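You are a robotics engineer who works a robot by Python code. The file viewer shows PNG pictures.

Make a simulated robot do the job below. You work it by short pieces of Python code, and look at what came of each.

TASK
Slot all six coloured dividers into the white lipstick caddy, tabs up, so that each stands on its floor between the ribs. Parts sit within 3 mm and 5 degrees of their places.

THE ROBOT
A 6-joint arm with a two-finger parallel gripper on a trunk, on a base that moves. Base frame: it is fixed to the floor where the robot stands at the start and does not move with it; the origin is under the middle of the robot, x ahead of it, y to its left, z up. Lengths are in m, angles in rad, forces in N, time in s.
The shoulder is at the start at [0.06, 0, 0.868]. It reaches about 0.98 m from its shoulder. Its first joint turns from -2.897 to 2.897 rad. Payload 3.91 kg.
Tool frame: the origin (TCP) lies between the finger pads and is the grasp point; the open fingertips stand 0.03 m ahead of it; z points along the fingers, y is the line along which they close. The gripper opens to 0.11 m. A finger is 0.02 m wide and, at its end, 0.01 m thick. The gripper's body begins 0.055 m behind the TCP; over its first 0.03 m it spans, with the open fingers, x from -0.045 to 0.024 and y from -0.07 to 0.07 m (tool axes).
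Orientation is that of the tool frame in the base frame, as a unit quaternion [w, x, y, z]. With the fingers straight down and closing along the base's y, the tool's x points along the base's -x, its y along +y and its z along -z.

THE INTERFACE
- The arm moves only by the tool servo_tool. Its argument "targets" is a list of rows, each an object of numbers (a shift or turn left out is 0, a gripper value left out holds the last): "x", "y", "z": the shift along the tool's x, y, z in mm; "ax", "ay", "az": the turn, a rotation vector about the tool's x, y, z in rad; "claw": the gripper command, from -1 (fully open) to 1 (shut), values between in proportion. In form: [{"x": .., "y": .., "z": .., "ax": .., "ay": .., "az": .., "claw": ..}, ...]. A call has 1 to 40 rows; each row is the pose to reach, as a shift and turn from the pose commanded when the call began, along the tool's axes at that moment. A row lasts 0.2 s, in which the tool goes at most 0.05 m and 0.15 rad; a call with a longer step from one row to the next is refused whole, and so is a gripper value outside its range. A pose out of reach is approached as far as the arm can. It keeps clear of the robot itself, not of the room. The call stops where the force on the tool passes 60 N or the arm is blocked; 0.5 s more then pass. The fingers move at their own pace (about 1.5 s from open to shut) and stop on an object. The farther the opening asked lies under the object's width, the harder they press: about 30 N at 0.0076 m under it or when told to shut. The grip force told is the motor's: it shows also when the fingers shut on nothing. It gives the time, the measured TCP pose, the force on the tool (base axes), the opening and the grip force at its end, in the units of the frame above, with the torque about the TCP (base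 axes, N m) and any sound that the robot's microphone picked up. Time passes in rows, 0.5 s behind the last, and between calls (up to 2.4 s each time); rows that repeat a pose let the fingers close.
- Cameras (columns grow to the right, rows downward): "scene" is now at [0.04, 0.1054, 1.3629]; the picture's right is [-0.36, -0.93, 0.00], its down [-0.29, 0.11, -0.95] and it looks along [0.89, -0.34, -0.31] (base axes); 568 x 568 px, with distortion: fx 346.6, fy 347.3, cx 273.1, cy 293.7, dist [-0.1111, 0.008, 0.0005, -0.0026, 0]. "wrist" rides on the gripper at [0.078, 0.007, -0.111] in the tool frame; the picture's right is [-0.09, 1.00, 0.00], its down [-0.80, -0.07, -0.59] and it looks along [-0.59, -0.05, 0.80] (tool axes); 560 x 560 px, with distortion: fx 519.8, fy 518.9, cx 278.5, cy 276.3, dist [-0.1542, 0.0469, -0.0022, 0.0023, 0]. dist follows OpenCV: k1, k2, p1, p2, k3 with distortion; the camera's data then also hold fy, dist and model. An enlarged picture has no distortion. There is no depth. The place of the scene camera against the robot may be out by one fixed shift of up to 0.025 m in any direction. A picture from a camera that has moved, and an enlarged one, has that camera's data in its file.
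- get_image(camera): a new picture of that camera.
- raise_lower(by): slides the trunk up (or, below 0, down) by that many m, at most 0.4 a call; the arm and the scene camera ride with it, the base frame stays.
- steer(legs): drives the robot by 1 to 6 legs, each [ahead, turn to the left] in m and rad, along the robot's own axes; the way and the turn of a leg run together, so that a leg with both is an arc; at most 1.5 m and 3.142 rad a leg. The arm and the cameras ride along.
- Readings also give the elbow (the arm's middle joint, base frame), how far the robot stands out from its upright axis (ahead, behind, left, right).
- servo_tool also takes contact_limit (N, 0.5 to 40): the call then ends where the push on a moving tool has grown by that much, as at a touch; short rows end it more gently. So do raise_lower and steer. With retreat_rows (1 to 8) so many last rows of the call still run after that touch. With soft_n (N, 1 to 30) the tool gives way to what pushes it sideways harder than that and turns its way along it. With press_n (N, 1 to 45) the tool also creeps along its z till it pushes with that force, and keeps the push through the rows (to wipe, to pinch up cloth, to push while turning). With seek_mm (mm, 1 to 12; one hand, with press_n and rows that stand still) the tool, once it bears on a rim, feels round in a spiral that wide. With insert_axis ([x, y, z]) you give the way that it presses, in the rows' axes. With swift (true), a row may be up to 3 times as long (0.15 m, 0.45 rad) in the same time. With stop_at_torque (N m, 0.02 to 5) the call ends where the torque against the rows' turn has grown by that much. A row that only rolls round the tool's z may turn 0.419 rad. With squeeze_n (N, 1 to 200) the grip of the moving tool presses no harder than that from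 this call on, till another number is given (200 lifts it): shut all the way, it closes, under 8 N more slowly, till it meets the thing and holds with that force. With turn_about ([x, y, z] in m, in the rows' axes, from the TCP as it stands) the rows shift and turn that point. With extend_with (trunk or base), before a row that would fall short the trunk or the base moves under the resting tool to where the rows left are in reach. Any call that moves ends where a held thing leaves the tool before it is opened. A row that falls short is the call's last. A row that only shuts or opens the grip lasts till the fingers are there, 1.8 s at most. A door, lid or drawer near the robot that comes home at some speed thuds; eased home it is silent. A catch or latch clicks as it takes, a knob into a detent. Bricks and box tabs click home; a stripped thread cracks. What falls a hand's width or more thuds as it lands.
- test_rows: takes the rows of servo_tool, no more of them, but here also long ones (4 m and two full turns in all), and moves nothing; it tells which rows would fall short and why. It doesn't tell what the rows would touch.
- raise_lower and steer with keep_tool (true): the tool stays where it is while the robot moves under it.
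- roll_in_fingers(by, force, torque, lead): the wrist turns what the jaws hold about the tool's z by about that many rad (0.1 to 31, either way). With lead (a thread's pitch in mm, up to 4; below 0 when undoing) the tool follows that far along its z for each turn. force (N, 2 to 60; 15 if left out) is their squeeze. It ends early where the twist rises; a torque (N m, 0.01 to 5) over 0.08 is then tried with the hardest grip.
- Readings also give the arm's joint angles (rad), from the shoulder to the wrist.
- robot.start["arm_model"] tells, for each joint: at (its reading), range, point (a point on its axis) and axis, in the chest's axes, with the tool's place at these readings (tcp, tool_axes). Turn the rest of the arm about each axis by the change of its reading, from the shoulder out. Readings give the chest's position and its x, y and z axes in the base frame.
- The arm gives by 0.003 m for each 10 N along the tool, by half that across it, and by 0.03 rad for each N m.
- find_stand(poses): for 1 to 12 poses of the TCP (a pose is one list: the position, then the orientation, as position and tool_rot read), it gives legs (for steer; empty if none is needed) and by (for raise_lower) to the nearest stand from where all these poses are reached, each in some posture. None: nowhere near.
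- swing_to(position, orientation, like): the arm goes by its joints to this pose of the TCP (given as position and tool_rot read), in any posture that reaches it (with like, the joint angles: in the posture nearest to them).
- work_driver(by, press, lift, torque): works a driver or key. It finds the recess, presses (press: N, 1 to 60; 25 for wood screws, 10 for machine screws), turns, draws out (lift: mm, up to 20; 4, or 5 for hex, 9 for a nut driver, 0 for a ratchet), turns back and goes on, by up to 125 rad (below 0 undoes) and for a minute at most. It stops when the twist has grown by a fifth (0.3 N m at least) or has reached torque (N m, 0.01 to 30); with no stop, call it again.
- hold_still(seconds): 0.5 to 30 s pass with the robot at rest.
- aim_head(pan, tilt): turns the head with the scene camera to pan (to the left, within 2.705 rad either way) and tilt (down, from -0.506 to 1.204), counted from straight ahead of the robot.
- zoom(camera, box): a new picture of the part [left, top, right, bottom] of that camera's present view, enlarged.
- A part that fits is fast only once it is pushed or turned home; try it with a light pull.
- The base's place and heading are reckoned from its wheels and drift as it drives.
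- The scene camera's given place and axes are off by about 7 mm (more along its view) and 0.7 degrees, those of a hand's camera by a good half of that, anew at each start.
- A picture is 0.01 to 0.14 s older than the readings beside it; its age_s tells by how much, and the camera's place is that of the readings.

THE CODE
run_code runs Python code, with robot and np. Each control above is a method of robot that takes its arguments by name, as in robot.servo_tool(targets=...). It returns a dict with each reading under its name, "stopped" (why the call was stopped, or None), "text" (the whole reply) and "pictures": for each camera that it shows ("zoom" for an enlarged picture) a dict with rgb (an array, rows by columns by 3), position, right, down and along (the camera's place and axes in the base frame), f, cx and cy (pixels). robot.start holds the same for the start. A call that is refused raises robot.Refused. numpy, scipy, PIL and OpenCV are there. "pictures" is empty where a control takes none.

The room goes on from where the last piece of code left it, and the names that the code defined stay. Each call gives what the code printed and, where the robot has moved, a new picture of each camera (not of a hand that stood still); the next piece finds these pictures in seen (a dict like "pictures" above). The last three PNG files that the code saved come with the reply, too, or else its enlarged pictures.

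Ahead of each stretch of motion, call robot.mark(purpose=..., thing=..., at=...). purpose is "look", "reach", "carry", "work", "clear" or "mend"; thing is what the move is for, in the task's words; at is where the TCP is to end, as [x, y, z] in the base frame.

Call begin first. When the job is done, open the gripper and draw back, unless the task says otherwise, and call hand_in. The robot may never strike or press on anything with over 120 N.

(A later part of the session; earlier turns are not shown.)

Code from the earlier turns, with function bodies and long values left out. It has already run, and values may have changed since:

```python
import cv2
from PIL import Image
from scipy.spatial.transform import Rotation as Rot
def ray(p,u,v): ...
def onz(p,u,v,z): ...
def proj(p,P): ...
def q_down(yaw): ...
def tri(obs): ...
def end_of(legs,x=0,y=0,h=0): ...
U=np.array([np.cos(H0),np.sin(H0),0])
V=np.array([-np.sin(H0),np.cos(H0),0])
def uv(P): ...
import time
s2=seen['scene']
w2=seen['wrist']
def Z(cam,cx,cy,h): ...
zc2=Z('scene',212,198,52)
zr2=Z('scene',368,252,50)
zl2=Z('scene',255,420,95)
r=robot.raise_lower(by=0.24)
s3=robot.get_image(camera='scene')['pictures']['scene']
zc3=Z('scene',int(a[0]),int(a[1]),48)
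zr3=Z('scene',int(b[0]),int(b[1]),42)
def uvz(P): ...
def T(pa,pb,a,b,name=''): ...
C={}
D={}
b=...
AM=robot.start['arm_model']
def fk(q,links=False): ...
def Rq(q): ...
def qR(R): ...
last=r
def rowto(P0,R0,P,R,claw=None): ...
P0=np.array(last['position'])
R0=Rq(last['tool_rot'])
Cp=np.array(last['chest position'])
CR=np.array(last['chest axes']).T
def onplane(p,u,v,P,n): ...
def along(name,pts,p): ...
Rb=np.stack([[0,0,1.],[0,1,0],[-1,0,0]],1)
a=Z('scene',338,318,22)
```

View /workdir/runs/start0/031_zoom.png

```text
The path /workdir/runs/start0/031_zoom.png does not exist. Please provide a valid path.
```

```python
zr3b=a
def Rtool(zdir,xdir):
    z=np.array(zdir,float);z/=np.linalg.norm(z);x=np.array(xdir,float);x=x-z*(x@z);x/=np.linalg.norm(x)
    return np.stack([x,np.cross(z,x),z],1)
Rm=CR@Rtool([0,0,-1],[0,1,0]);Rm2=CR@Rtool([0,0,-1],[0,-1,0])
for sgn,Rmid in ((1,Rm),):
  for x in (0.1,0.04,-0.02):
    Rb=CR@Rtool([-1,0,0.6],[0,0.35*sgn,-1])
    zs=np.arange(-0.42,-0.19,0.02)
    rows=[rowto(P0,R0,Cp+CR@[0.5,0,0.0],Rmid),rowto(P0,R0,Cp+CR@[0.35,0,-0.42],CR@Rtool([-1,0,-0.3],[0,0.35*sgn,-1]))]+[rowto(P0,R0,Cp+CR@[x,0,z],Rb) for z in zs]
    try: print(x,robot.test_rows(targets=rows)['text'][:220])
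    except Exception as e: print(e)
print({i+3:round(z,2) for i,z in enumerate(zs)})
# max reach, vertical tool, wrist 0.06 under shoulder
d=np.array([np.cos(0.85),np.sin(0.85),0])
rs=np.arange(0.70,0.80,0.01)
rows=[rowto(P0,R0,Cp+CR@[0.5,0,0.0],R0)]+[rowto(P0,R0,Cp+CR@(np.array([0.06,0,-0.265])+d*x),R0) for x in rs]
print(rs,robot.test_rows(targets=rows)['text'])
d=np.array([np.cos(0.1),np.sin(0.1),0])
rs=np.arange(0.36,0.22,-0.01)
rows=[rowto(P0,R0,Cp+CR@[0.5,0,0.0],R0)]+[rowto(P0,R0,Cp+CR@(np.array([0.06,0,-0.265])+d*x),R0) for x in rs]
print(rs,robot.test_rows(targets=rows)['text'])
import os;print(sorted(os.listdir('.')))
```

```text
0.1 would fall short: row 10, 11, 12, 13, 14 (row 10: the arm would meet the robot's body; short by 0.021 m and 0.0 rad; no clear posture reaches the last pose from here; it does with the base -0.1 m ahead and 0.0 to the lef
0.04 would fall short: row 10, 11, 12, 13, 14 (row 10: the arm would meet the robot's body; short by 0.021 m and 0.0 rad; no clear posture reaches the last pose from here; it does with the base -0.2 m ahead and 0.0 to the lef
-0.02 would fall short: row 3, 10, 11, 12, 13, 14 (row 3: joint 2 at its end (1 is at the shoulder); short by 0.012 m and 0.035 rad; no clear posture reaches the last pose from here; it does with the base -0.2 m ahead and 0.0 
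{3: np.float64(-0.42), 4: np.float64(-0.4), 5: np.float64(-0.38), 6: np.float64(-0.36), 7: np.float64(-0.34), 8: np.float64(-0.32), 9: np.float64(-0.3), 10: np.float64(-0.28), 11: np.float64(-0.26), 12: np.float64(-0.24), 13: np.float64(-0.22), 14: np.float64(-0.2)}
[0.7  0.71 0.72 0.73 0.74 0.75 0.76 0.77 0.78 0.79 0.8 ] would fall short: row 10, 11, 12 (row 10: the arm is stretched; short by 0.007 m and 0.0 rad; no clear posture reaches the last pose from here; it does with the base 0.2 m ahead and 0.0 to the left; it does with the tool turned by [0.035, -0.524, 0.0] rad about the base axes; with extend_with the robot looks for a place from which the rows are in reach)
[0.36 0.35 0.34 0.33 0.32 0.31 0.3  0.29 0.28 0.27 0.26 0.25 0.24 0.23] would fall short: row 10, 11, 12, 13, 14, 15 (row 10: joint 3 at its end (1 is at the shoulder); short by 0.009 m and 0.0 rad; the last pose is in reach with the trunk moved by -0.25 m; with extend_with the robot looks for a place from which the rows are in reach)
['.link', '.mark', '.new', '.shown', 'now.json', 'pics', 'printed.txt']
at 13 s; pictures: scene, wrist
```

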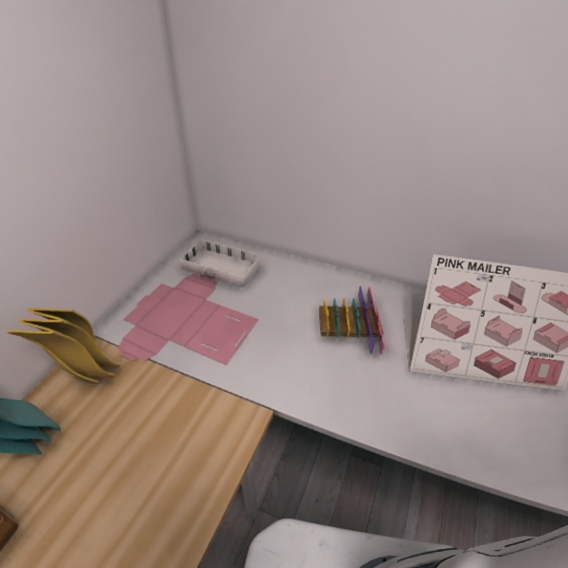

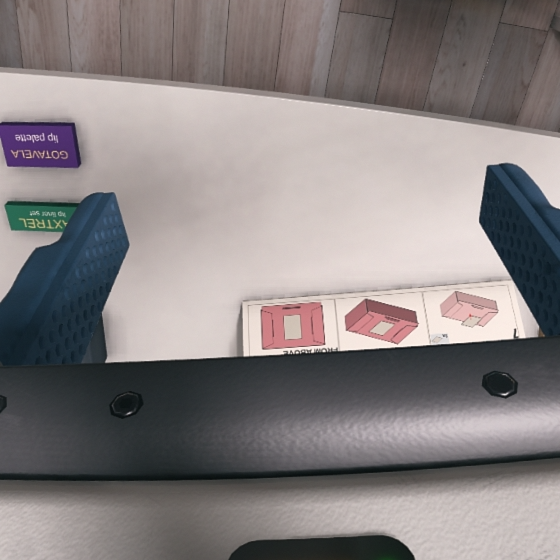

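```python
zw=Z('wrist',500,290,40); zs=Z('scene',421,366,24)
zt=Z('scene',420,315,70)
print(uv(onz(s3,199,231,0.812)),uv(onz(s2,188,170,0.812)))
```

```text
[1.859  1.2325] [1.8759 1.2508]
at 13 s; pictures: 050_zoom.png, 051_zoom.png, 052_zoom.png
```

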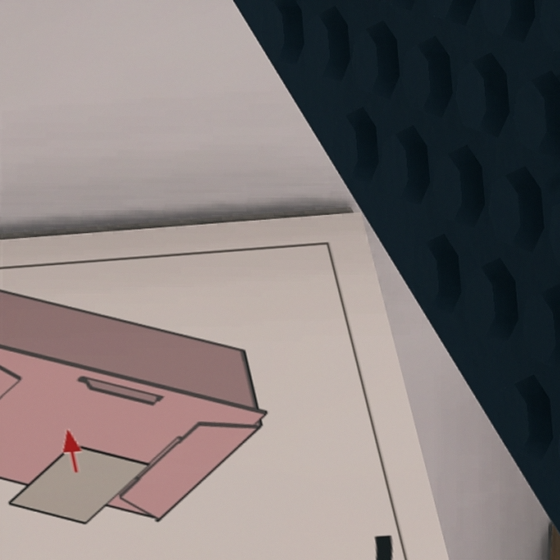

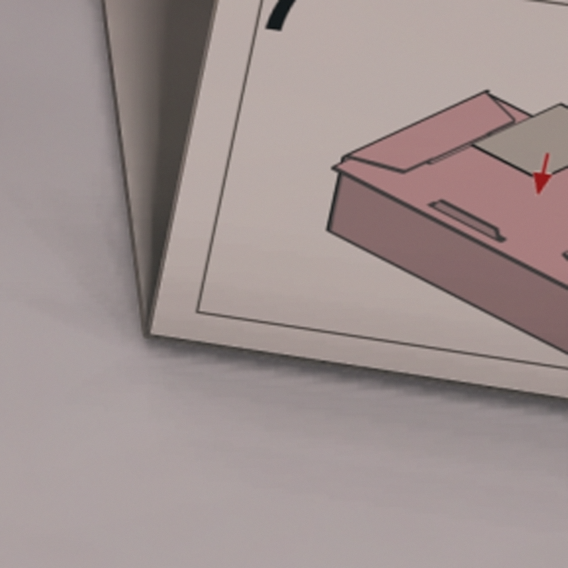

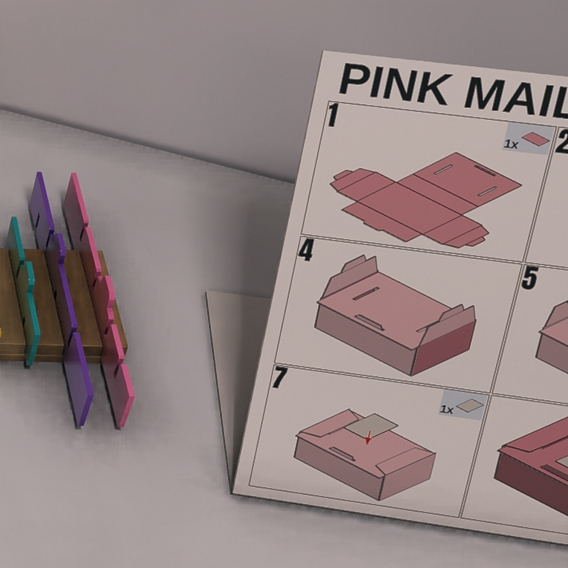

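```python
P=T(zw,zs,(328,243),(198,312),'frame corner')
for z in (0.81,0.82,0.83,0.84): print(z,uv(onz(zw,328,243,z)),uv(onz(zs,198,312,z)))
w3=seen['wrist']
for z in (0.80,0.81,0.82):
    print(z,uv(onz(w3,280,99,z)),uv(onz(w2,280,187,z)),uv(onz(s3,400,453,z)),uv(onz(s2,400,389,z)))
```

```text
frame corner [ 1.2136 -0.9941  0.8261] [1.5229 0.3762 0.8261] 3.9
0.81 [1.5329 0.3865] [1.5374 0.3734]
0.82 [1.5261 0.3798] [1.5292 0.3752]
0.83 [1.5192 0.3732] [1.5209 0.3769]
0.84 [1.5123 0.3665] [1.5127 0.3787]
0.8 [ 1.3015 -0.0003] [ 1.3027 -0.0032] [1.307  0.3672] [1.2968 0.4305]
0.81 [ 1.2984 -0.0007] [ 1.2977 -0.0039] [1.302 0.369] [1.2896 0.4319]
0.82 [ 1.2953 -0.0012] [ 1.2927 -0.0046] [1.2969 0.3708] [1.2823 0.4333]
at 13 s; pictures: none, as the robot has not moved
```

```python
robot.mark(purpose='reach',thing='dividers and lipstick caddy',at=[0.969,-1.194,1.37])
r=robot.raise_lower(by=0.05)
print(r['stopped'],r['t'],r['chest position'])
r=robot.steer(legs=[[0.36,0.0]])
print(r['text'])
r=robot.aim_head(pan=0.45,tilt=1.0)
last=r
print(r['text'])
```

```text
None 14.0 [0.8248, -0.5508, 1.1575]
t: 17.2
position: [0.9712, -1.1955, 1.3711]
tool_rot: [0.0, 0.347, 0.938, 0.0]
ft_force: [-0.8, 0.4, -0.2]
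wrist_torque: [-0.02, 0.0, 0.01]
opening: 0.11
grasp_force: 0.1
joint angles: [1.302, 0.0, 0.0, 1.621, 0.0, 1.52, -1.302]
elbow: [1.1268, -0.8625, 1.5568]
trunk travel left (down, up): [-0.583, 0.027]
robot x, y, heading: [1.1041, -0.7877, -0.707]
stands out: [0.26, 0.26, 0.263, 0.465]
chest position: [1.0991, -0.7862, 1.1586]
chest axes: [[0.7598, -0.6502, 0.0002], [0.6502, 0.7598, 0.0], [-0.0002, 0.0002, 1.0]]
head pan, tilt: [0.199, 0.752]
t: 18.4
position: [0.9713, -1.1957, 1.3711]
tool_rot: [0.0, 0.347, 0.938, 0.0]
ft_force: [0.4, -0.1, -0.5]
wrist_torque: [0.01, 0.0, -0.01]
opening: 0.11
grasp_force: 0.0
joint angles: [1.302, 0.002, 0.0, 1.621, 0.0, 1.52, -1.302]
elbow: [1.1268, -0.8625, 1.5568]
trunk travel left (down, up): [-0.583, 0.027]
robot x, y, heading: [1.104, -0.7877, -0.707]
stands out: [0.26, 0.26, 0.271, 0.465]
chest position: [1.0992, -0.7864, 1.1586]
chest axes: [[0.7598, -0.6502, 0.0], [0.6502, 0.7598, 0.0], [0.0, 0.0, 1.0]]
head pan, tilt: [0.45, 1.0]
at 18 s; pictures: scene, wrist
```

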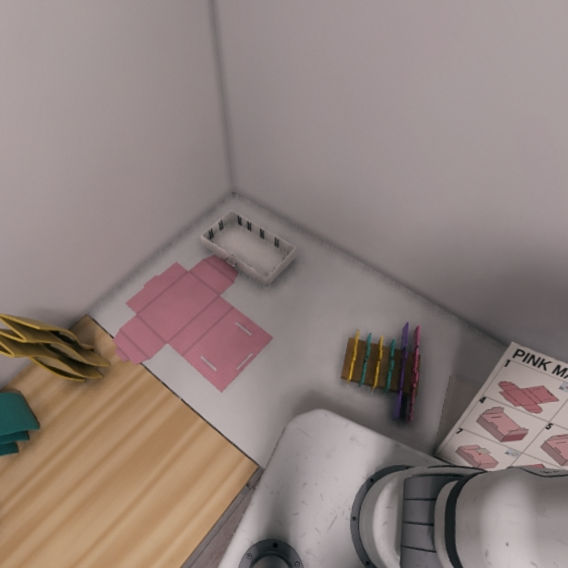

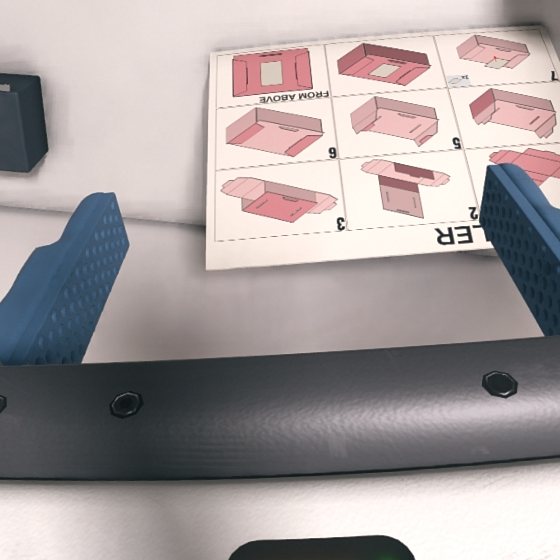

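```python
s4=seen['scene'];w4=seen['wrist']
print({k:v for k,v in s4.items() if k!='rgb'})
zc4=Z('scene',249,248,52); zr4=Z('scene',385,372,54); zs4=Z('scene',480,400,70)
```

```text
{'position': array([ 1.2239, -0.6452,  1.5776]), 'right': array([-0.2547, -0.967 ,  0.    ]), 'down': array([-0.8139,  0.2144, -0.54  ]), 'along': array([ 0.5221, -0.1375, -0.8417]), 'f': 346.6, 'cx': 273.1, 'cy': 293.7, 'fy': 347.3, 'dist': array([-0.1111,  0.008 ,  0.0005, -0.0026,  0.    ]), 'model': 'radial', 'age_s': 0.038}
at 18 s; pictures: 057_zoom.png, 058_zoom.png, 059_zoom.png
```

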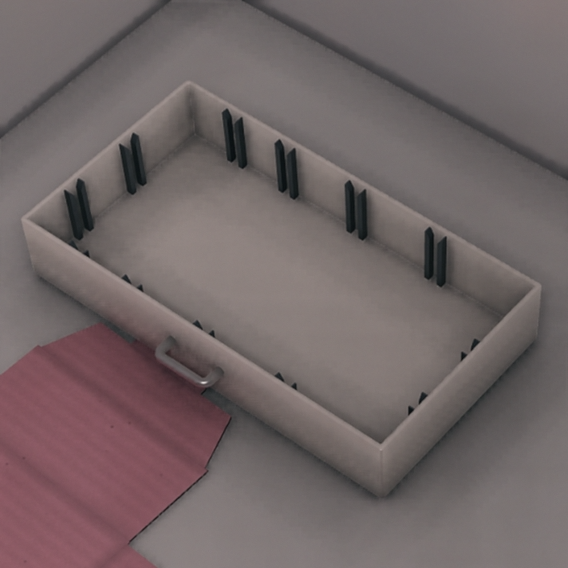

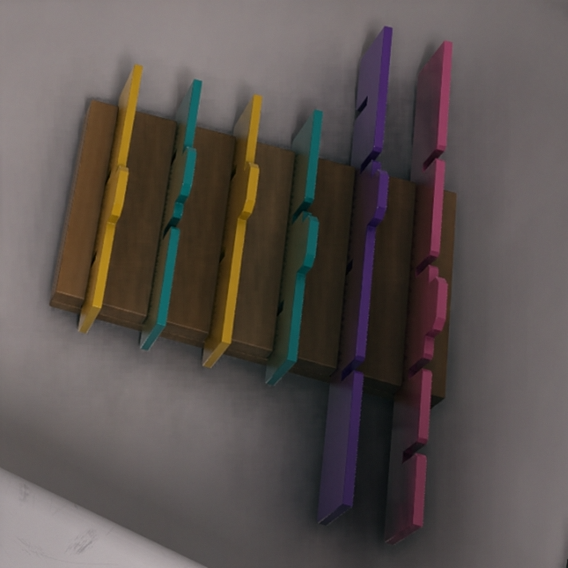

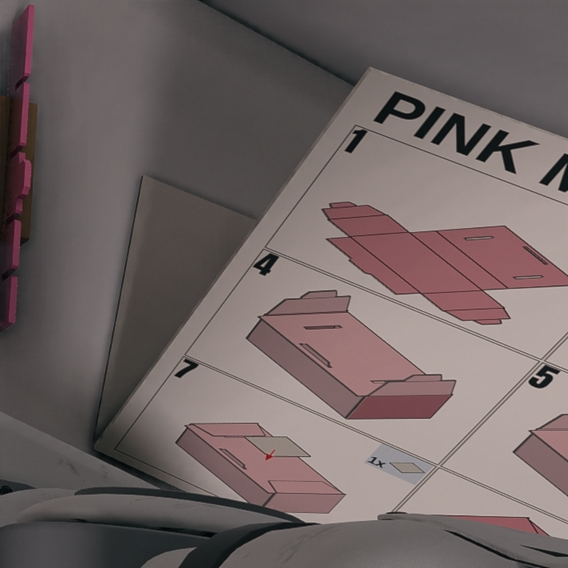

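```python
c2={'FL':(39,261),'BL':(174,168),'BR':(536,241),'FR':(428,348),'FRb':(430,420)}
c3={'FL':(54,286),'BL':(178,170),'BR':(529,263),'FR':(427,394),'FRb':(431,453)}
c4={'FL':(22,218),'BL':(189,80),'BR':(541,286),'FR':(381,447),'FRb':(382,497)}
for n in c2:
    P=tri([(zc2,c2[n]),(zc3,c3[n]),(zc4,c4[n])]);print(n,uvz(P),proj(zc4,P)[0]-c4[n],uv(onz(zc4,*c4[n],0.855)))
d2=dict(y1f=(95,152),y1n=(124,317),t1f=(157,153),t1n=(194,318),y2f=(220,155),y2n=(264,319),t2f=(282,156),t2n=(334,320),puf=(323,95),pun=(435,407),pif=(383,96),pin=(510,408))
d3=dict(y1f=(93,154),y1n=(116,360),t1f=(156,155),t1n=(185,363),y2f=(220,157),y2n=(255,365),t2f=(283,158),t2n=(324,368),puf=(328,78),pun=(420,473),pif=(390,80),pin=(493,476))
d4=dict(y1f=(139,65),y1n=(97,306),t1f=(197,80),t1n=(161,324),y2f=(258,96),y2n=(227,342),t2f=(318,111),t2n=(293,360),puf=(388,27),pun=(349,506),pif=(448,42),pin=(418,526))
for n in d2:
    P=tri([(zr2,d2[n]),(zr3,d3[n]),(zr4,d4[n])]);print(n,uvz(P),proj(zr4,P)[0]-d4[n],uv(onz(zr4,*d4[n],0.855)))
print('sign tl',uvz(tri([(zs4,(370,68)),(zt,(324,51)),(s2,(468,156))])),uv(onz(zs4,95,450,0.815)))
print(uv(last['chest position']))
```

```text
FL [1.6407 1.1622 0.8503] [2.5419 1.8859] [1.6381 1.1604]
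BL [1.7686 1.1611 0.8507] [3.0645 2.5112] [1.7658 1.1603]
BR [1.7706 0.9245 0.8503] [2.5862 2.4009] [1.7676 0.9242]
FR [1.6441 0.9251 0.8491] [3.8973 2.7551] [1.6409 0.9248]
FRb [1.6432 0.9254 0.8073] [2.3708 2.3541] [1.6191 0.9065]
y1f [1.6621 0.6612 0.8482] [0.9328 2.0541] [1.6588 0.6614]
y1n [1.5484 0.6152 0.8479] [0.2425 1.0746] [1.5457 0.6153]
t1f [1.6723 0.6352 0.8485] [1.4482 2.119 ] [1.669  0.6359]
t1n [1.5587 0.589  0.848 ] [0.0167 1.3925] [1.5561 0.5893]
y2f [1.6832 0.6087 0.848 ] [0.9555 1.9143] [1.6795 0.6093]
y2n [1.5695 0.5626 0.8479] [-0.6205  1.3226] [1.567  0.5629]
t2f [1.6939 0.5827 0.8479] [0.9771 1.8662] [1.6901 0.5836]
t2n [1.5801 0.5364 0.8477] [-1.2183  1.574 ] [1.5777 0.5368]
puf [1.7558 0.5769 0.8474] [1.4244 2.0068] [1.751  0.5781]
pun [1.5396 0.4895 0.849 ] [-1.4247  0.5881] [1.5378 0.49  ]
pif [1.7662 0.5505 0.8474] [1.3867 2.1277] [1.7614 0.5519]
pin [1.5499 0.4633 0.8492] [-0.8373  1.253 ] [1.5481 0.4643]
sign tl [1.6803 0.4165 1.0698] [1.5272 0.3833]
[1.2882 0.4091]
at 18 s; pictures: none, as the robot has not moved
```

```python
from scipy.spatial.transform import Slerp
W=np.stack([U,V,[0,0,1.]],1)   # room -> base
def B(p): return W@np.array(p,float)
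def Rw(psi,tilt=0.0):
    # camera side (tool +x) at azimuth psi in the room frame; tilt>0: fingers point toward psi, camera on top
    h=np.array([np.cos(psi),np.sin(psi),0]);z=np.sin(tilt)*h+np.cos(tilt)*np.array([0,0,-1.])
    return Rtool(z,h)
def towall(p):
    q=dict(p)
    for k in ('position','right','down','along'): q[k]=W.T@np.array(p[k])
    return q
def camR(p):
    M=np.stack([p['right'],p['down'],p['along']],1);u_,_,v_=np.linalg.svd(M);return u_@v_
def cur():
    return W.T@np.array(last['position']),W.T@Rq(last['tool_rot'])
def bez(ctrl,n=400):
    from scipy.interpolate import BSpline
    c=np.array(ctrl,float);k=min(2,len(c)-1)
    t=np.r_[np.zeros(k),np.linspace(0,1,len(c)-k+1),np.ones(k)]
    return BSpline(t,c,k)(np.linspace(0,1,n))
def sstep(x): x=np.clip(x,0,1);return x*x*(3-2*x)
def plan(via,R1=None,rot_span=(0,1),claw=None,vmax=0.042,wmax=0.125,Rmid=None,start=None,nmin=2):
    P0,R0=cur() if start is None else start
    if R1 is None:R1=R0
    pts=bez([P0]+list(via));s=np.r_[0,np.cumsum(np.linalg.norm(np.diff(pts,axis=0),axis=1))]
    f=s/s[-1] if s[-1]>1e-6 else np.linspace(0,1,len(s))
    g=(f-rot_span[0])/(rot_span[1]-rot_span[0]);g=np.clip(g,0,1) if rot_span==(0,1) else sstep(g)
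    keys=[R0,R1] if Rmid is None else [R0,Rmid,R1]
    sl=Slerp(np.linspace(0,1,len(keys)),Rot.from_matrix(keys));Rs=sl(g)
    da=(Rs[:-1].inv()*Rs[1:]).magnitude()
    cost=np.r_[0,np.cumsum(np.maximum(np.maximum(np.diff(s)/vmax,da/wmax),1e-9))]
    n=nmin
    while True:
        w=np.minimum(1,np.minimum(np.arange(1,n+1),np.arange(n,0,-1))/3.0)
        if w.sum()>=cost[-1]:break
        n+=1
    c=np.cumsum(w)/w.sum()*cost[-1];rows=[]
    for ci in c:
        P=np.array([np.interp(ci,cost,pts[:,k]) for k in range(3)]);R=sl(np.clip(np.interp(ci,cost,g),0,1)).as_matrix()
        rows.append(rowto(P0,R0,P,R,claw))
    return rows
LOG=[]
def run(rows,**kw):
    global last
    r=robot.servo_tool(targets=rows,**kw);last=r;LOG.append(r)
    P,R=cur()
    print('rows',len(rows),'stopped',r['stopped'],'P',P,'F',W.T@np.array(r['ft_force']),'T',W.T@np.array(r['wrist_torque']),'open',r['opening'],r['grasp_force'],'q',r['joint angles'],'chest',r['chest position'][2],{k:v for k,v in r.items() if 'sound' in k or 'mean' in k})
    return r
def clawfor(o): return 1-o/0.055
PSI=np.arctan2(0.5505-0.4633,1.7662-1.5499);dr=np.array([np.cos(PSI),np.sin(PSI),0]);nr=np.array([-dr[1],dr[0],0]);EZ=np.array([0,0,1.])
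print(PSI)
tab_pi=np.array([*uv(onz(zr4,442,299,0.867)),0.86])+[0.003,0,0];print(tab_pi)
Rg=Rw(PSI+np.pi,np.radians(20))
P1=tab_pi+dr*0.02+nr*0.02+EZ*0.22
rows=plan([[1.68,0.30,1.34],P1+[0,0,0.16],P1],Rg,rot_span=(0,0.8),claw=clawfor(0.018))
print(len(rows),robot.test_rows(targets=rows)['text'])
robot.mark(purpose='reach',thing='pink divider',at=list(B(tab_pi+dr*0.008+EZ*0.012)))
r=run(rows)
```

```text
0.38321359241117803
[1.6389 0.5001 0.86  ]
18 every row is in reach
rows 18 stopped None P [1.6504 0.5258 1.0807] F [ 0.0807 -0.5599 -0.1   ] T [-0.0059 -0.058   0.01  ] open 0.0182 0.1 q [-0.12, 0.236, 0.0, 2.231, -0.019, 1.028, -0.03] chest 1.1586 {}
at 23 s; pictures: scene, wrist
```

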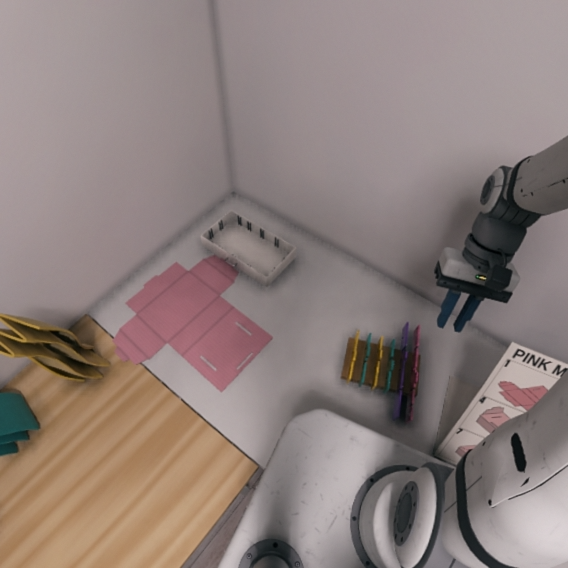

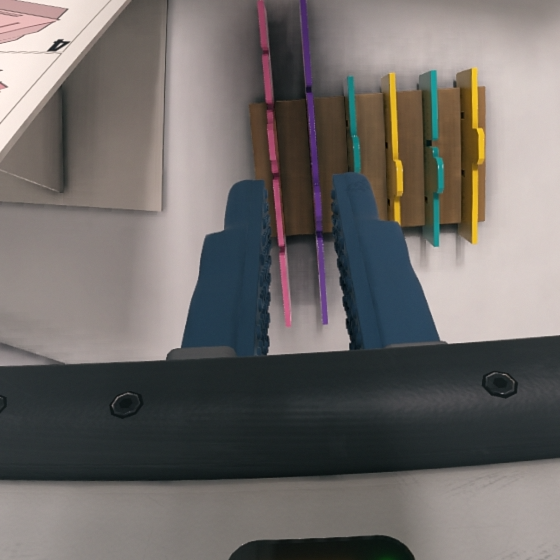

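```python
def mosaic(cam,box,tile=140,F=None):
    l,t,r_,b=box;nx=int(np.ceil((r_-l-tile)/(tile*0.85)))+1;ny=int(np.ceil((b-t-tile)/(tile*0.85)))+1
    ts=[robot.zoom(camera=cam,box=[int(x),int(y),int(x)+tile,int(y)+tile])['pictures']['zoom'] for y in np.linspace(t,b-tile,max(ny,1)) for x in np.linspace(l,r_-tile,max(nx,1))]
    F=F or float(np.median([p['f'] for p in ts]))
    ex=np.array([[(-p['cx'])/p['f'],(-p['cy'])/p['f'],(p['rgb'].shape[1]-1-p['cx'])/p['f'],(p['rgb'].shape[0]-1-p['cy'])/p['f']] for p in ts])
    x0,y0=ex[:,0].min(),ex[:,1].min();w=int((ex[:,2].max()-x0)*F);h=int((ex[:,3].max()-y0)*F)
    acc=np.zeros((h,w,3),np.float32);ws=np.zeros((h,w),np.float32)
    for p in ts:
        s=F/p['f'];M=np.array([[s,0,-x0*F-s*p['cx']],[0,s,-y0*F-s*p['cy']]])
        n=p['rgb'].shape[0];e=np.clip(np.minimum(np.arange(n),np.arange(n)[::-1])-2,0,40).astype(np.float32);wt=np.outer(e,e)
        im=cv2.warpAffine(p['rgb'].astype(np.float32),M,(w,h),flags=cv2.INTER_LINEAR);wt=cv2.warpAffine(wt,M,(w,h))
        ov=(wt>1)&(ws>1)
        if ov.sum()>100:
            im*=float(np.median((acc[ov].sum(1)/ws[ov]+1)/(im[ov].sum(1)+1)))
        acc+=im*wt[...,None];ws+=wt
    im=acc/np.maximum(ws,1e-6)[...,None];im*=215/np.percentile(im[ws>0],98)
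    q=towall(ts[0]);q.update(rgb=np.clip(im,0,255).astype(np.uint8),f=F,cx=-x0*F,cy=-y0*F,valid=ws>1,tool=cur())
    return q
def show(p,name='a.png',box=None,s=1.0):
    im=p['rgb'] if isinstance(p,dict) else p
    if box is not None: im=im[max(box[1],0):box[3],max(box[0],0):box[2]]
    if s!=1: im=cv2.resize(im,None,fx=s,fy=s,interpolation=cv2.INTER_AREA if s<1 else cv2.INTER_CUBIC)
    Image.fromarray(im).save(name)
t=time.time()
m1=mosaic('wrist',[150,0,510,360],tile=140)
print(time.time()-t,m1['rgb'].shape,{k:v for k,v in m1.items() if k not in('rgb','valid')})
show(m1)
zh=Z('scene',480,260,90);show(zh,'b.png')
```

```text
6.758159637451172 (1458, 1472, 3) {'position': array([1.6161, 0.5209, 1.2111]), 'right': array([-0.296 ,  0.9547, -0.0324]), 'down': array([0.9138, 0.2928, 0.2816]), 'along': array([ 0.2784,  0.0538, -0.959 ]), 'f': 1976.9, 'cx': np.float64(527.98610056926), 'cy': np.float64(1124.3585347391188), 'age_s': 0.039, 'tool': (array([1.6504, 0.5258, 1.0807]), array([[-0.8707, -0.3744, -0.319 ],
       [-0.3507,  0.9273, -0.1312],
       [ 0.3449, -0.0024, -0.9386]]))}
Traceback (most recent call last):
  File "code19", line 29, in <module>
    zh=Z('scene',480,260,90);show(zh,'b.png')
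  File "code8", line 5, in Z
    return robot.zoom(camera=cam,box=[cx-h,cy-h,cx+h,cy+h])['pictures']['zoom']
           ~~~~~~~~~~^^^^^^^^^^^^^^^^^^^^^^^^^^^^^^^^^^^^^^
Refused: 570 is not a number from 0 to 568
at 23 s; pictures: a.png
```

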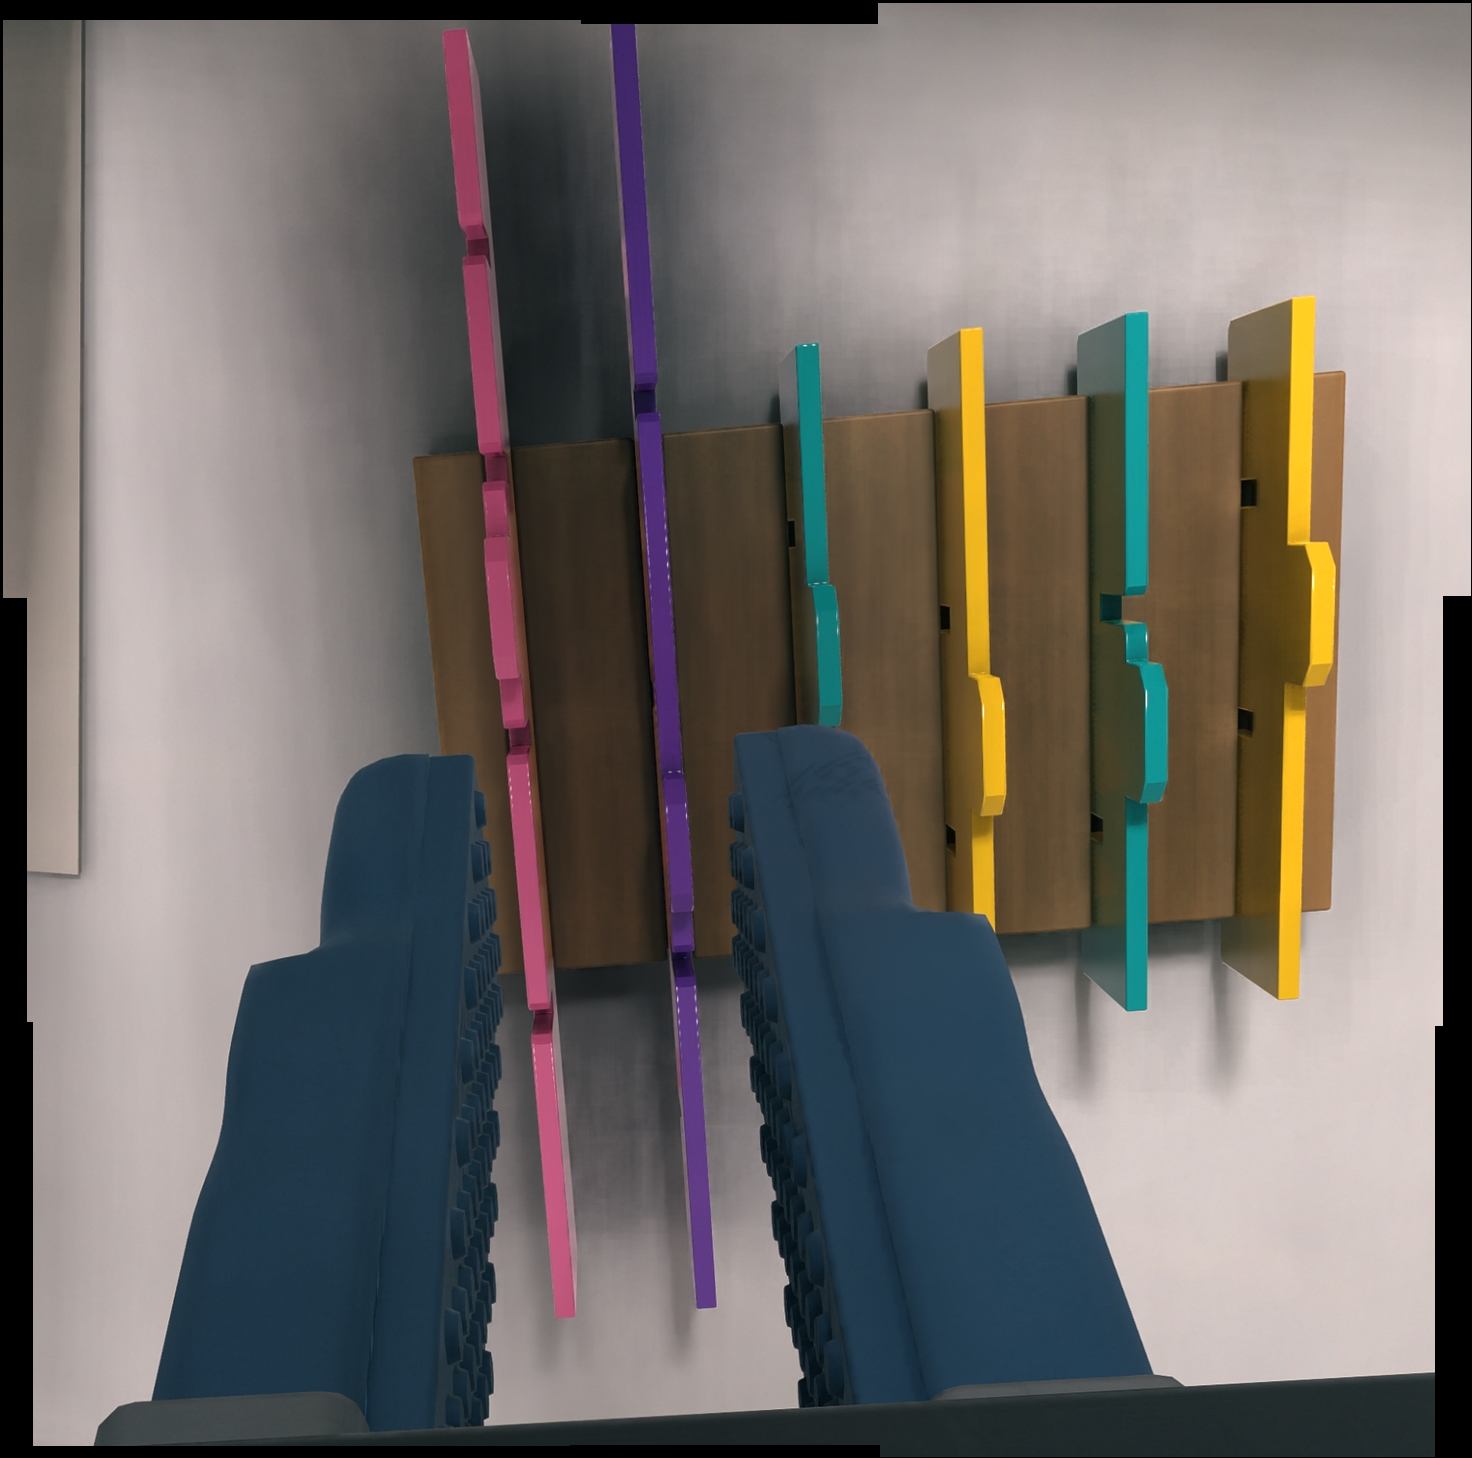

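```python
pts1=dict(pin=(455,30),pif=(565,1317),puf=(707,1307),t2n=(807,344),y2n=(972,328),t1n=(1137,313),t1f=(1137,1010),y1n=(1304,297),y1f=(1289,999))
zr4w=towall(zr4);zr3w=towall(zr3);zr2w=towall(zr2);zc4w=towall(zc4)
for z in (0.845,0.85):
    X={k:onz(m1,*v,z) for k,v in pts1.items()}
    print(z,np.linalg.norm(X['pin']-X['pif']),np.linalg.norm(X['t1n']-X['t1f']),np.linalg.norm(X['y1n']-X['y1f']))
    for k in X: print(k,X[k],round(X[k]@dr,4),round(X[k]@nr,4))
for k in pts1: print(k,tri([(m1,pts1[k]),(zr4w,d4[k])]))
z=0.848
o=onz(m1,455,30,z)
print('pink',[round((onz(m1,*p,z)-o)@dr,4) for p in [(470,222),(475,265),(489,443),(493,490),(513,718),(517,756),(539,1003),(541,1042),(565,1317)]])
print('pink slots',[round((onz(m1,*p,z-0.002)-o)@dr,4) for p in [(473,232),(475,256),(490,453),(493,482),(514,727),(517,747),(539,1009),(541,1034)]])
print('thick',np.linalg.norm(onz(m1,444,31,z)-onz(m1,466,29,z)))
print('tab',[onz(m1,*p,z+0.008) for p in [(495,538),(507,678)]])
o=onz(m1,1304,297,z);Pn=onz(m1,1293,298,z)
for p in [(1288,545),(1305,543),(1314,566),(1312,665),(1304,686),(1284,684),(1257,479),(1257,505),(1253,709),(1253,733),(1230,320),(1223,962),(1240,600)]:
    q=onplane(m1,*p,Pn,nr);print(p,round((q-o)@dr,4),round(q[2]-z,4))
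Pt,Rt=cur()
def intool(p,tool=None):
    Pt,Rt=tool or p['tool'];q=dict(p);q['position']=Rt.T@(p['position']-Pt)
    for k in ('right','down','along'):q[k]=Rt.T@p[k]
    return q
mt=intool(m1);print(mt['position'],mt['right'],mt['down'],mt['along'])
for p in [(473,756),(735,733),(437,1400),(850,1400)]:
    print(onplane(mt,*p,[0.01,0,0],np.array([1.,0,0])),onplane(mt,*p,[0,0,0.03],np.array([0,0,1.])))
zh=Z('scene',476,260,90)
```

```text
0.845 0.2301858684984393 0.12233753396134532 0.12245844637380796
pin [1.5449 0.4737 0.845 ] 1.61 -0.1383
pif [1.7582 0.5602 0.845 ] 1.8402 -0.1378
puf [1.7475 0.5863 0.845 ] 1.84 -0.1096
t2n [1.5738 0.5457 0.845 ] 1.6637 -0.0823
y2n [1.5631 0.5718 0.845 ] 1.6636 -0.0541
t1n [1.5527 0.5978 0.845 ] 1.6636 -0.0262
t1f [1.666  0.6439 0.845 ] 1.7859 -0.0258
y1n [1.5421 0.6237 0.845 ] 1.6634 0.0019
y1f [1.6555 0.6699 0.845 ] 1.7859 0.0023
0.85 0.22704211175849892 0.12066671268353413 0.12078597373827375
pin [1.5459 0.4743 0.85  ] 1.6111 -0.1381
pif [1.7563 0.5597 0.85  ] 1.8382 -0.1376
puf [1.7457 0.5854 0.85  ] 1.838 -0.1098
t2n [1.5744 0.5454 0.85  ] 1.6641 -0.0828
y2n [1.5639 0.5711 0.85  ] 1.664 -0.055
t1n [1.5536 0.5967 0.85  ] 1.664 -0.0275
t1f [1.6653 0.6422 0.85  ] 1.7847 -0.0271
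y1n [1.5431 0.6223 0.85  ] 1.6639 0.0002
y1f [1.655  0.6679 0.85  ] 1.7846 0.0006
pin [1.5469 0.4702 0.8582]
pif [1.7427 0.5548 0.8827]
puf [1.7346 0.5793 0.8796]
t2n [1.575 0.541 0.863]
y2n [1.5648 0.5663 0.8625]
t1n [1.5546 0.5918 0.861 ]
t1f [1.6626 0.6358 0.8669]
y1n [1.5445 0.6172 0.8605]
y1f [1.6529 0.6608 0.8661]
pink [np.float64(0.0292), np.float64(0.036), np.float64(0.0647), np.float64(0.0725), np.float64(0.1119), np.float64(0.1187), np.float64(0.1648), np.float64(0.1723), np.float64(0.2283)]
pink slots [np.float64(0.0305), np.float64(0.0343), np.float64(0.0663), np.float64(0.0711), np.float64(0.1137), np.float64(0.1173), np.float64(0.1664), np.float64(0.1713)]
thick 0.003647249104338
tab [array([1.6203, 0.5042, 0.856 ]), array([1.6422, 0.5131, 0.856 ])]
(1288, 545) 0.0401 0.0004
(1305, 543) 0.0398 0.009
(1314, 566) 0.0435 0.0137
(1312, 665) 0.0598 0.014
(1304, 686) 0.0635 0.0103
(1284, 684) 0.0639 0.0
(1257, 479) 0.0286 -0.0171
(1257, 505) 0.0331 -0.0168
(1253, 709) 0.0696 -0.0169
(1253, 733) 0.074 -0.0166
(1230, 320) -0.0 -0.0345
(1223, 962) 0.121 -0.0327
(1240, 600) 0.0501 -0.0257
[ 0.0766  0.008  -0.1108] [-0.0882  0.9961 -0.0004] [-0.8011 -0.0713 -0.5942] [-0.592  -0.0521  0.8043]
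[ 0.01   -0.0021  0.0275] [ 0.0088 -0.0023  0.03  ]
[0.01   0.0179 0.0278] [0.009  0.0181 0.03  ]
[ 0.01   -0.0023 -0.0422] [-0.06   -0.0131  0.03  ]
[ 0.01    0.0172 -0.0439] [-0.0636  0.0275  0.03  ]
at 23 s; pictures: 072_zoom.png
```

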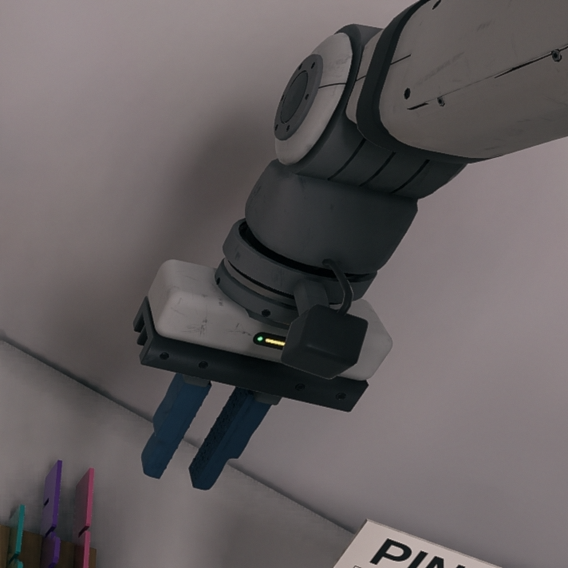

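```python
def dn(d,n,z): return dr*d+nr*n+EZ*z
PSI=np.arctan2(0.5602-0.4737,1.7582-1.5449);print(PSI)
P2=dn(1.7097,-0.1458,0.91)
Rg2=Rw(PSI+np.pi,np.radians(20))
CMD=(P1,Rg)
def go(via,R1=None,test=True,kw={},**k):
    global CMD
    rows=plan(via,R1,start=CMD,**k)
    if test:
        t=robot.test_rows(targets=rows)['text']
        if 'every row' not in t: print(t);raise Exception('reach')
    r=run(rows,**kw)
    CMD=(np.array(via[-1],float),CMD[1] if R1 is None else R1) if r['stopped'] is None else cur()
    return r
r=go([[P1[0],P1[1],0.99],P2+[0,0,0.04],P2],Rg2,vmax=0.03)
print(P2)
m2=mosaic('wrist',[150,0,560,360],tile=140);show(m2)
print(intool(m2)['position'],intool(m2,CMD)['position'],intool(m1,(P1,Rg))['position'])
```

```text
0.385266325027622
rows 8 stopped None P [1.6393 0.504  0.9093] F [-0.4401  0.0795 -0.1   ] T [0.014 0.002 0.02 ] open 0.0182 0.0 q [-0.073, 0.634, 0.0, 2.318, -0.065, 0.543, -0.03] chest 1.1586 {}
[1.6402 0.504  0.91  ]
[ 0.0787  0.0063 -0.1107] [ 0.0789  0.0069 -0.11  ] [ 0.0762  0.0078 -0.1118]
at 25 s; pictures: scene, wrist, a.png
```

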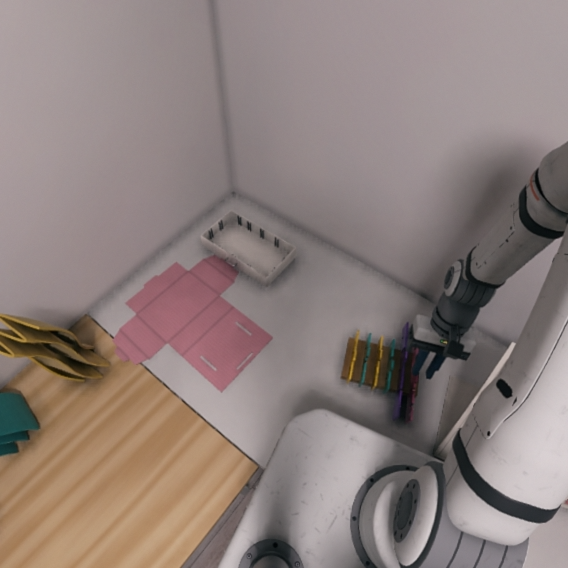

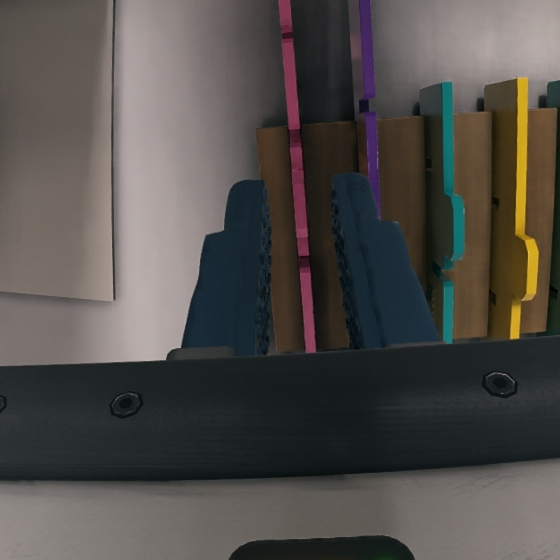

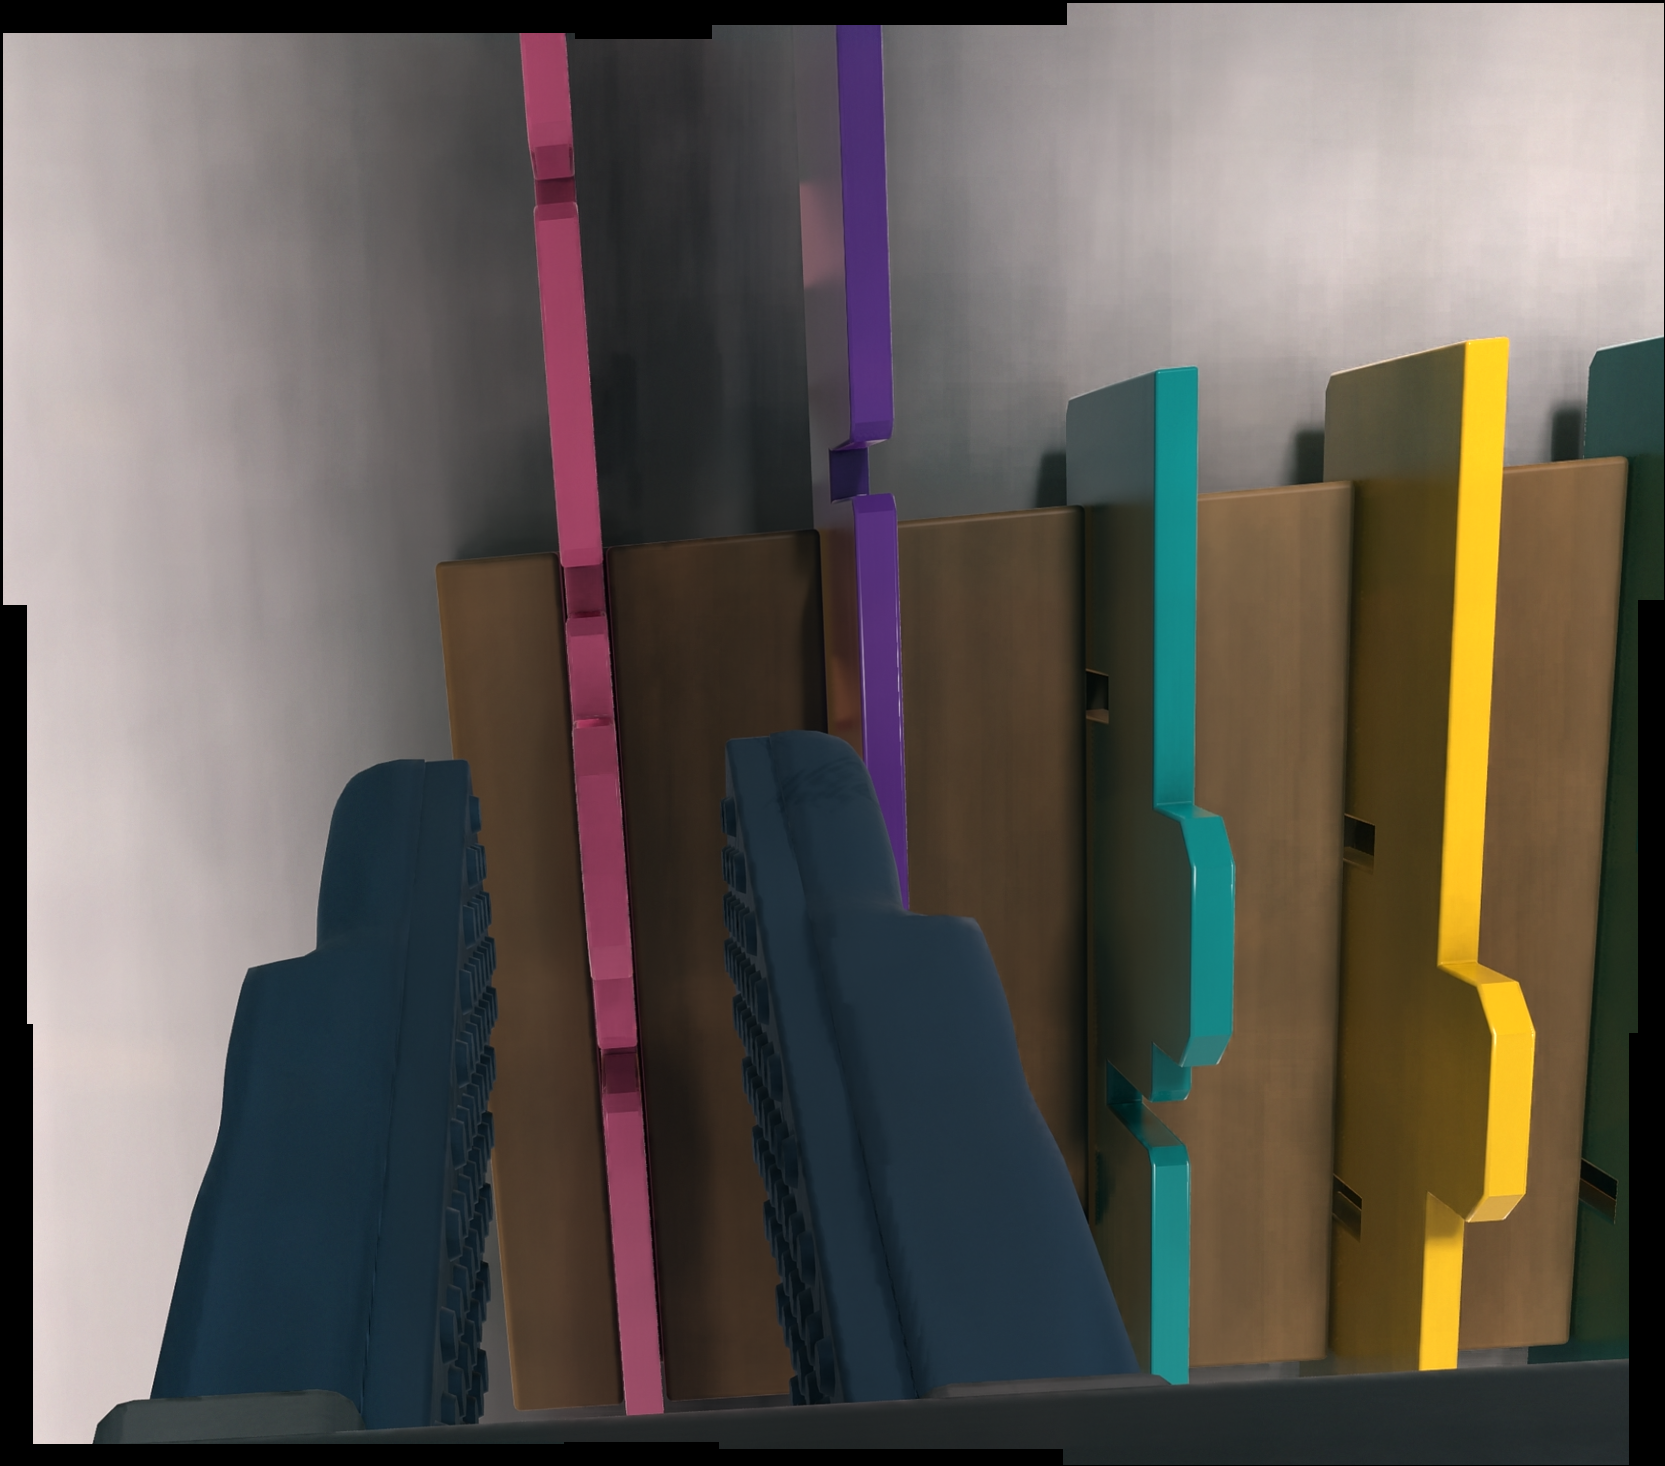

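```python
Rs_=[Rq(robot.start['tool_rot']).T@camR(robot.start['pictures']['wrist']),m1['tool'][1].T@camR(m1),m2['tool'][1].T@camR(m2),Rq([0,0.347,0.938,0]).T@camR(w4),Rq([0,0.348,0.938,-0.001]).T@camR(w3)]
Rct=Rot.from_matrix(Rs_).mean().as_matrix();print(Rct)
CT=np.array([0.078,0.0002,-0.111])
def fix(m,cmd=None):
    R=camR(m)@Rct.T
    est=[m['tool'][0],m.get('pos0',m['position'])-R@np.array([0.078,0.0074,-0.111])]
    if cmd is not None: est.append(cmd)
    P=np.mean(est,0);m['pos0']=m.get('pos0',m['position']);m['P']=P;m['R']=R;m['position']=P+R@CT
    return m
fix(m1,P1);fix(m2,P2)
print(m1['P'],m2['P'],Rot.from_matrix(m2['R']@Rg2.T).as_rotvec())
def dnz(P): return np.array([P@dr,P@nr,P[2]])
for n,a,b in [('t2n',(796,345),(1157,369)),('t2n',(818,343),(1197,367)),('y2n',(961,329),(1466,340)),('y2n',(982,327),(1508,337)),('rack',(414,458),(437,563)),('y2tab',(969,675),(1439,964)),('y2tab2',(980,814),(1465,1221)),('pitab',(507,678),(612,979))]:
    P=tri([(m1,a),(m2,b)]);print(n,dnz(P),proj(m2,P)[0]-b)
for z in (0.846,0.848,0.85):
    print(z,dnz(onz(m2,1466,340,z))-dnz(onz(m2,543,365,z)),dnz(onz(m1,961,329,z))-dnz(onz(m1,473,390,z)))
```

```text
[[-0.0878 -0.8007 -0.5925]
 [ 0.9961 -0.0709 -0.0518]
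 [-0.0005 -0.5948  0.8039]]
[1.6506 0.5262 1.0802] [1.6395 0.5035 0.9095] [-0.0054  0.0018 -0.0005]
t2n [ 1.6623 -0.0912  0.8419] [-0.8024  3.5657]
t2n [ 1.6623 -0.0874  0.8415] [-0.7003  2.7349]
y2n [ 1.6621 -0.0627  0.8418] [-0.9094  3.5281]
y2n [ 1.6622 -0.0593  0.8428] [-0.8795  3.2186]
rack [ 1.6739 -0.163   0.8045] [ 3.1801 -0.7924]
y2tab [ 1.7211 -0.0628  0.8429] [-0.4644  0.2331]
y2tab2 [ 1.7449 -0.0633  0.8534] [ 0.3731 -0.6592]
pitab [ 1.7144 -0.146   0.8519] [ 2.2021 -0.8513]
0.846 [0.005  0.0843 0.    ] [-0.0027  0.0843  0.    ]
0.848 [0.0049 0.0834 0.    ] [-0.0027  0.0838  0.    ]
0.85 [0.0049 0.0825 0.    ] [-0.0027  0.0833  0.    ]
at 25 s; pictures: none, as the robot has not moved
```

```python
def grasp(via,R1=None,**k):
    global CMD
    rows=plan(via,R1,start=CMD,**k)
    rows.append(dict(rows[-1]));rows.append(dict(rows[-1],claw=1.0))
    r=run(rows);CMD=(np.array(via[-1],float),CMD[1] if R1 is None else R1) if r['stopped'] is None else cur()
    return r
G=dn(1.7092,-0.1458,0.868)
r=grasp([G],vmax=0.02)
print(r['text'])
m3=fix(mosaic('wrist',[150,0,560,360],tile=140),G);show(m3,s=0.7)
```

```text
rows 7 stopped None P [1.6403 0.5047 0.8688] F [-0.3606  0.5196  0.4   ] T [ 0.028  0.004 -0.02 ] open 0.0031 29.8 q [-0.072, 0.745, 0.0, 2.295, -0.077, 0.454, -0.016] chest 1.1586 {'mean force': [-0.08, -0.41, 0.15]}
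t: 26.6
position: [1.3867, -1.0111, 0.8688]
tool_rot: [-0.169, 0.265, 0.948, 0.046]
ft_force: [0.2, 0.6, 0.4]
mean force: [-0.08, -0.41, 0.15]
wrist_torque: [0.02, -0.02, -0.02]
opening: 0.0031
grasp_force: 29.8
joint angles: [-0.072, 0.745, 0.0, 2.295, -0.077, 0.454, -0.016]
elbow: [1.3891, -1.0039, 1.4249]
joints allow a turn about the tool's z of: [2.967, -2.967]
trunk travel left (down, up): [-0.583, 0.027]
robot x, y, heading: [1.104, -0.7877, -0.707]
stands out: [0.488, 0.26, 0.271, 0.263]
chest position: [1.0994, -0.7865, 1.1586]
chest axes: [[0.7597, -0.6503, -0.0002], [0.6503, 0.7597, 0.0], [0.0001, -0.0001, 1.0]]
head pan, tilt: [0.45, 1.0]
at 27 s; pictures: scene, wrist, a.png
```

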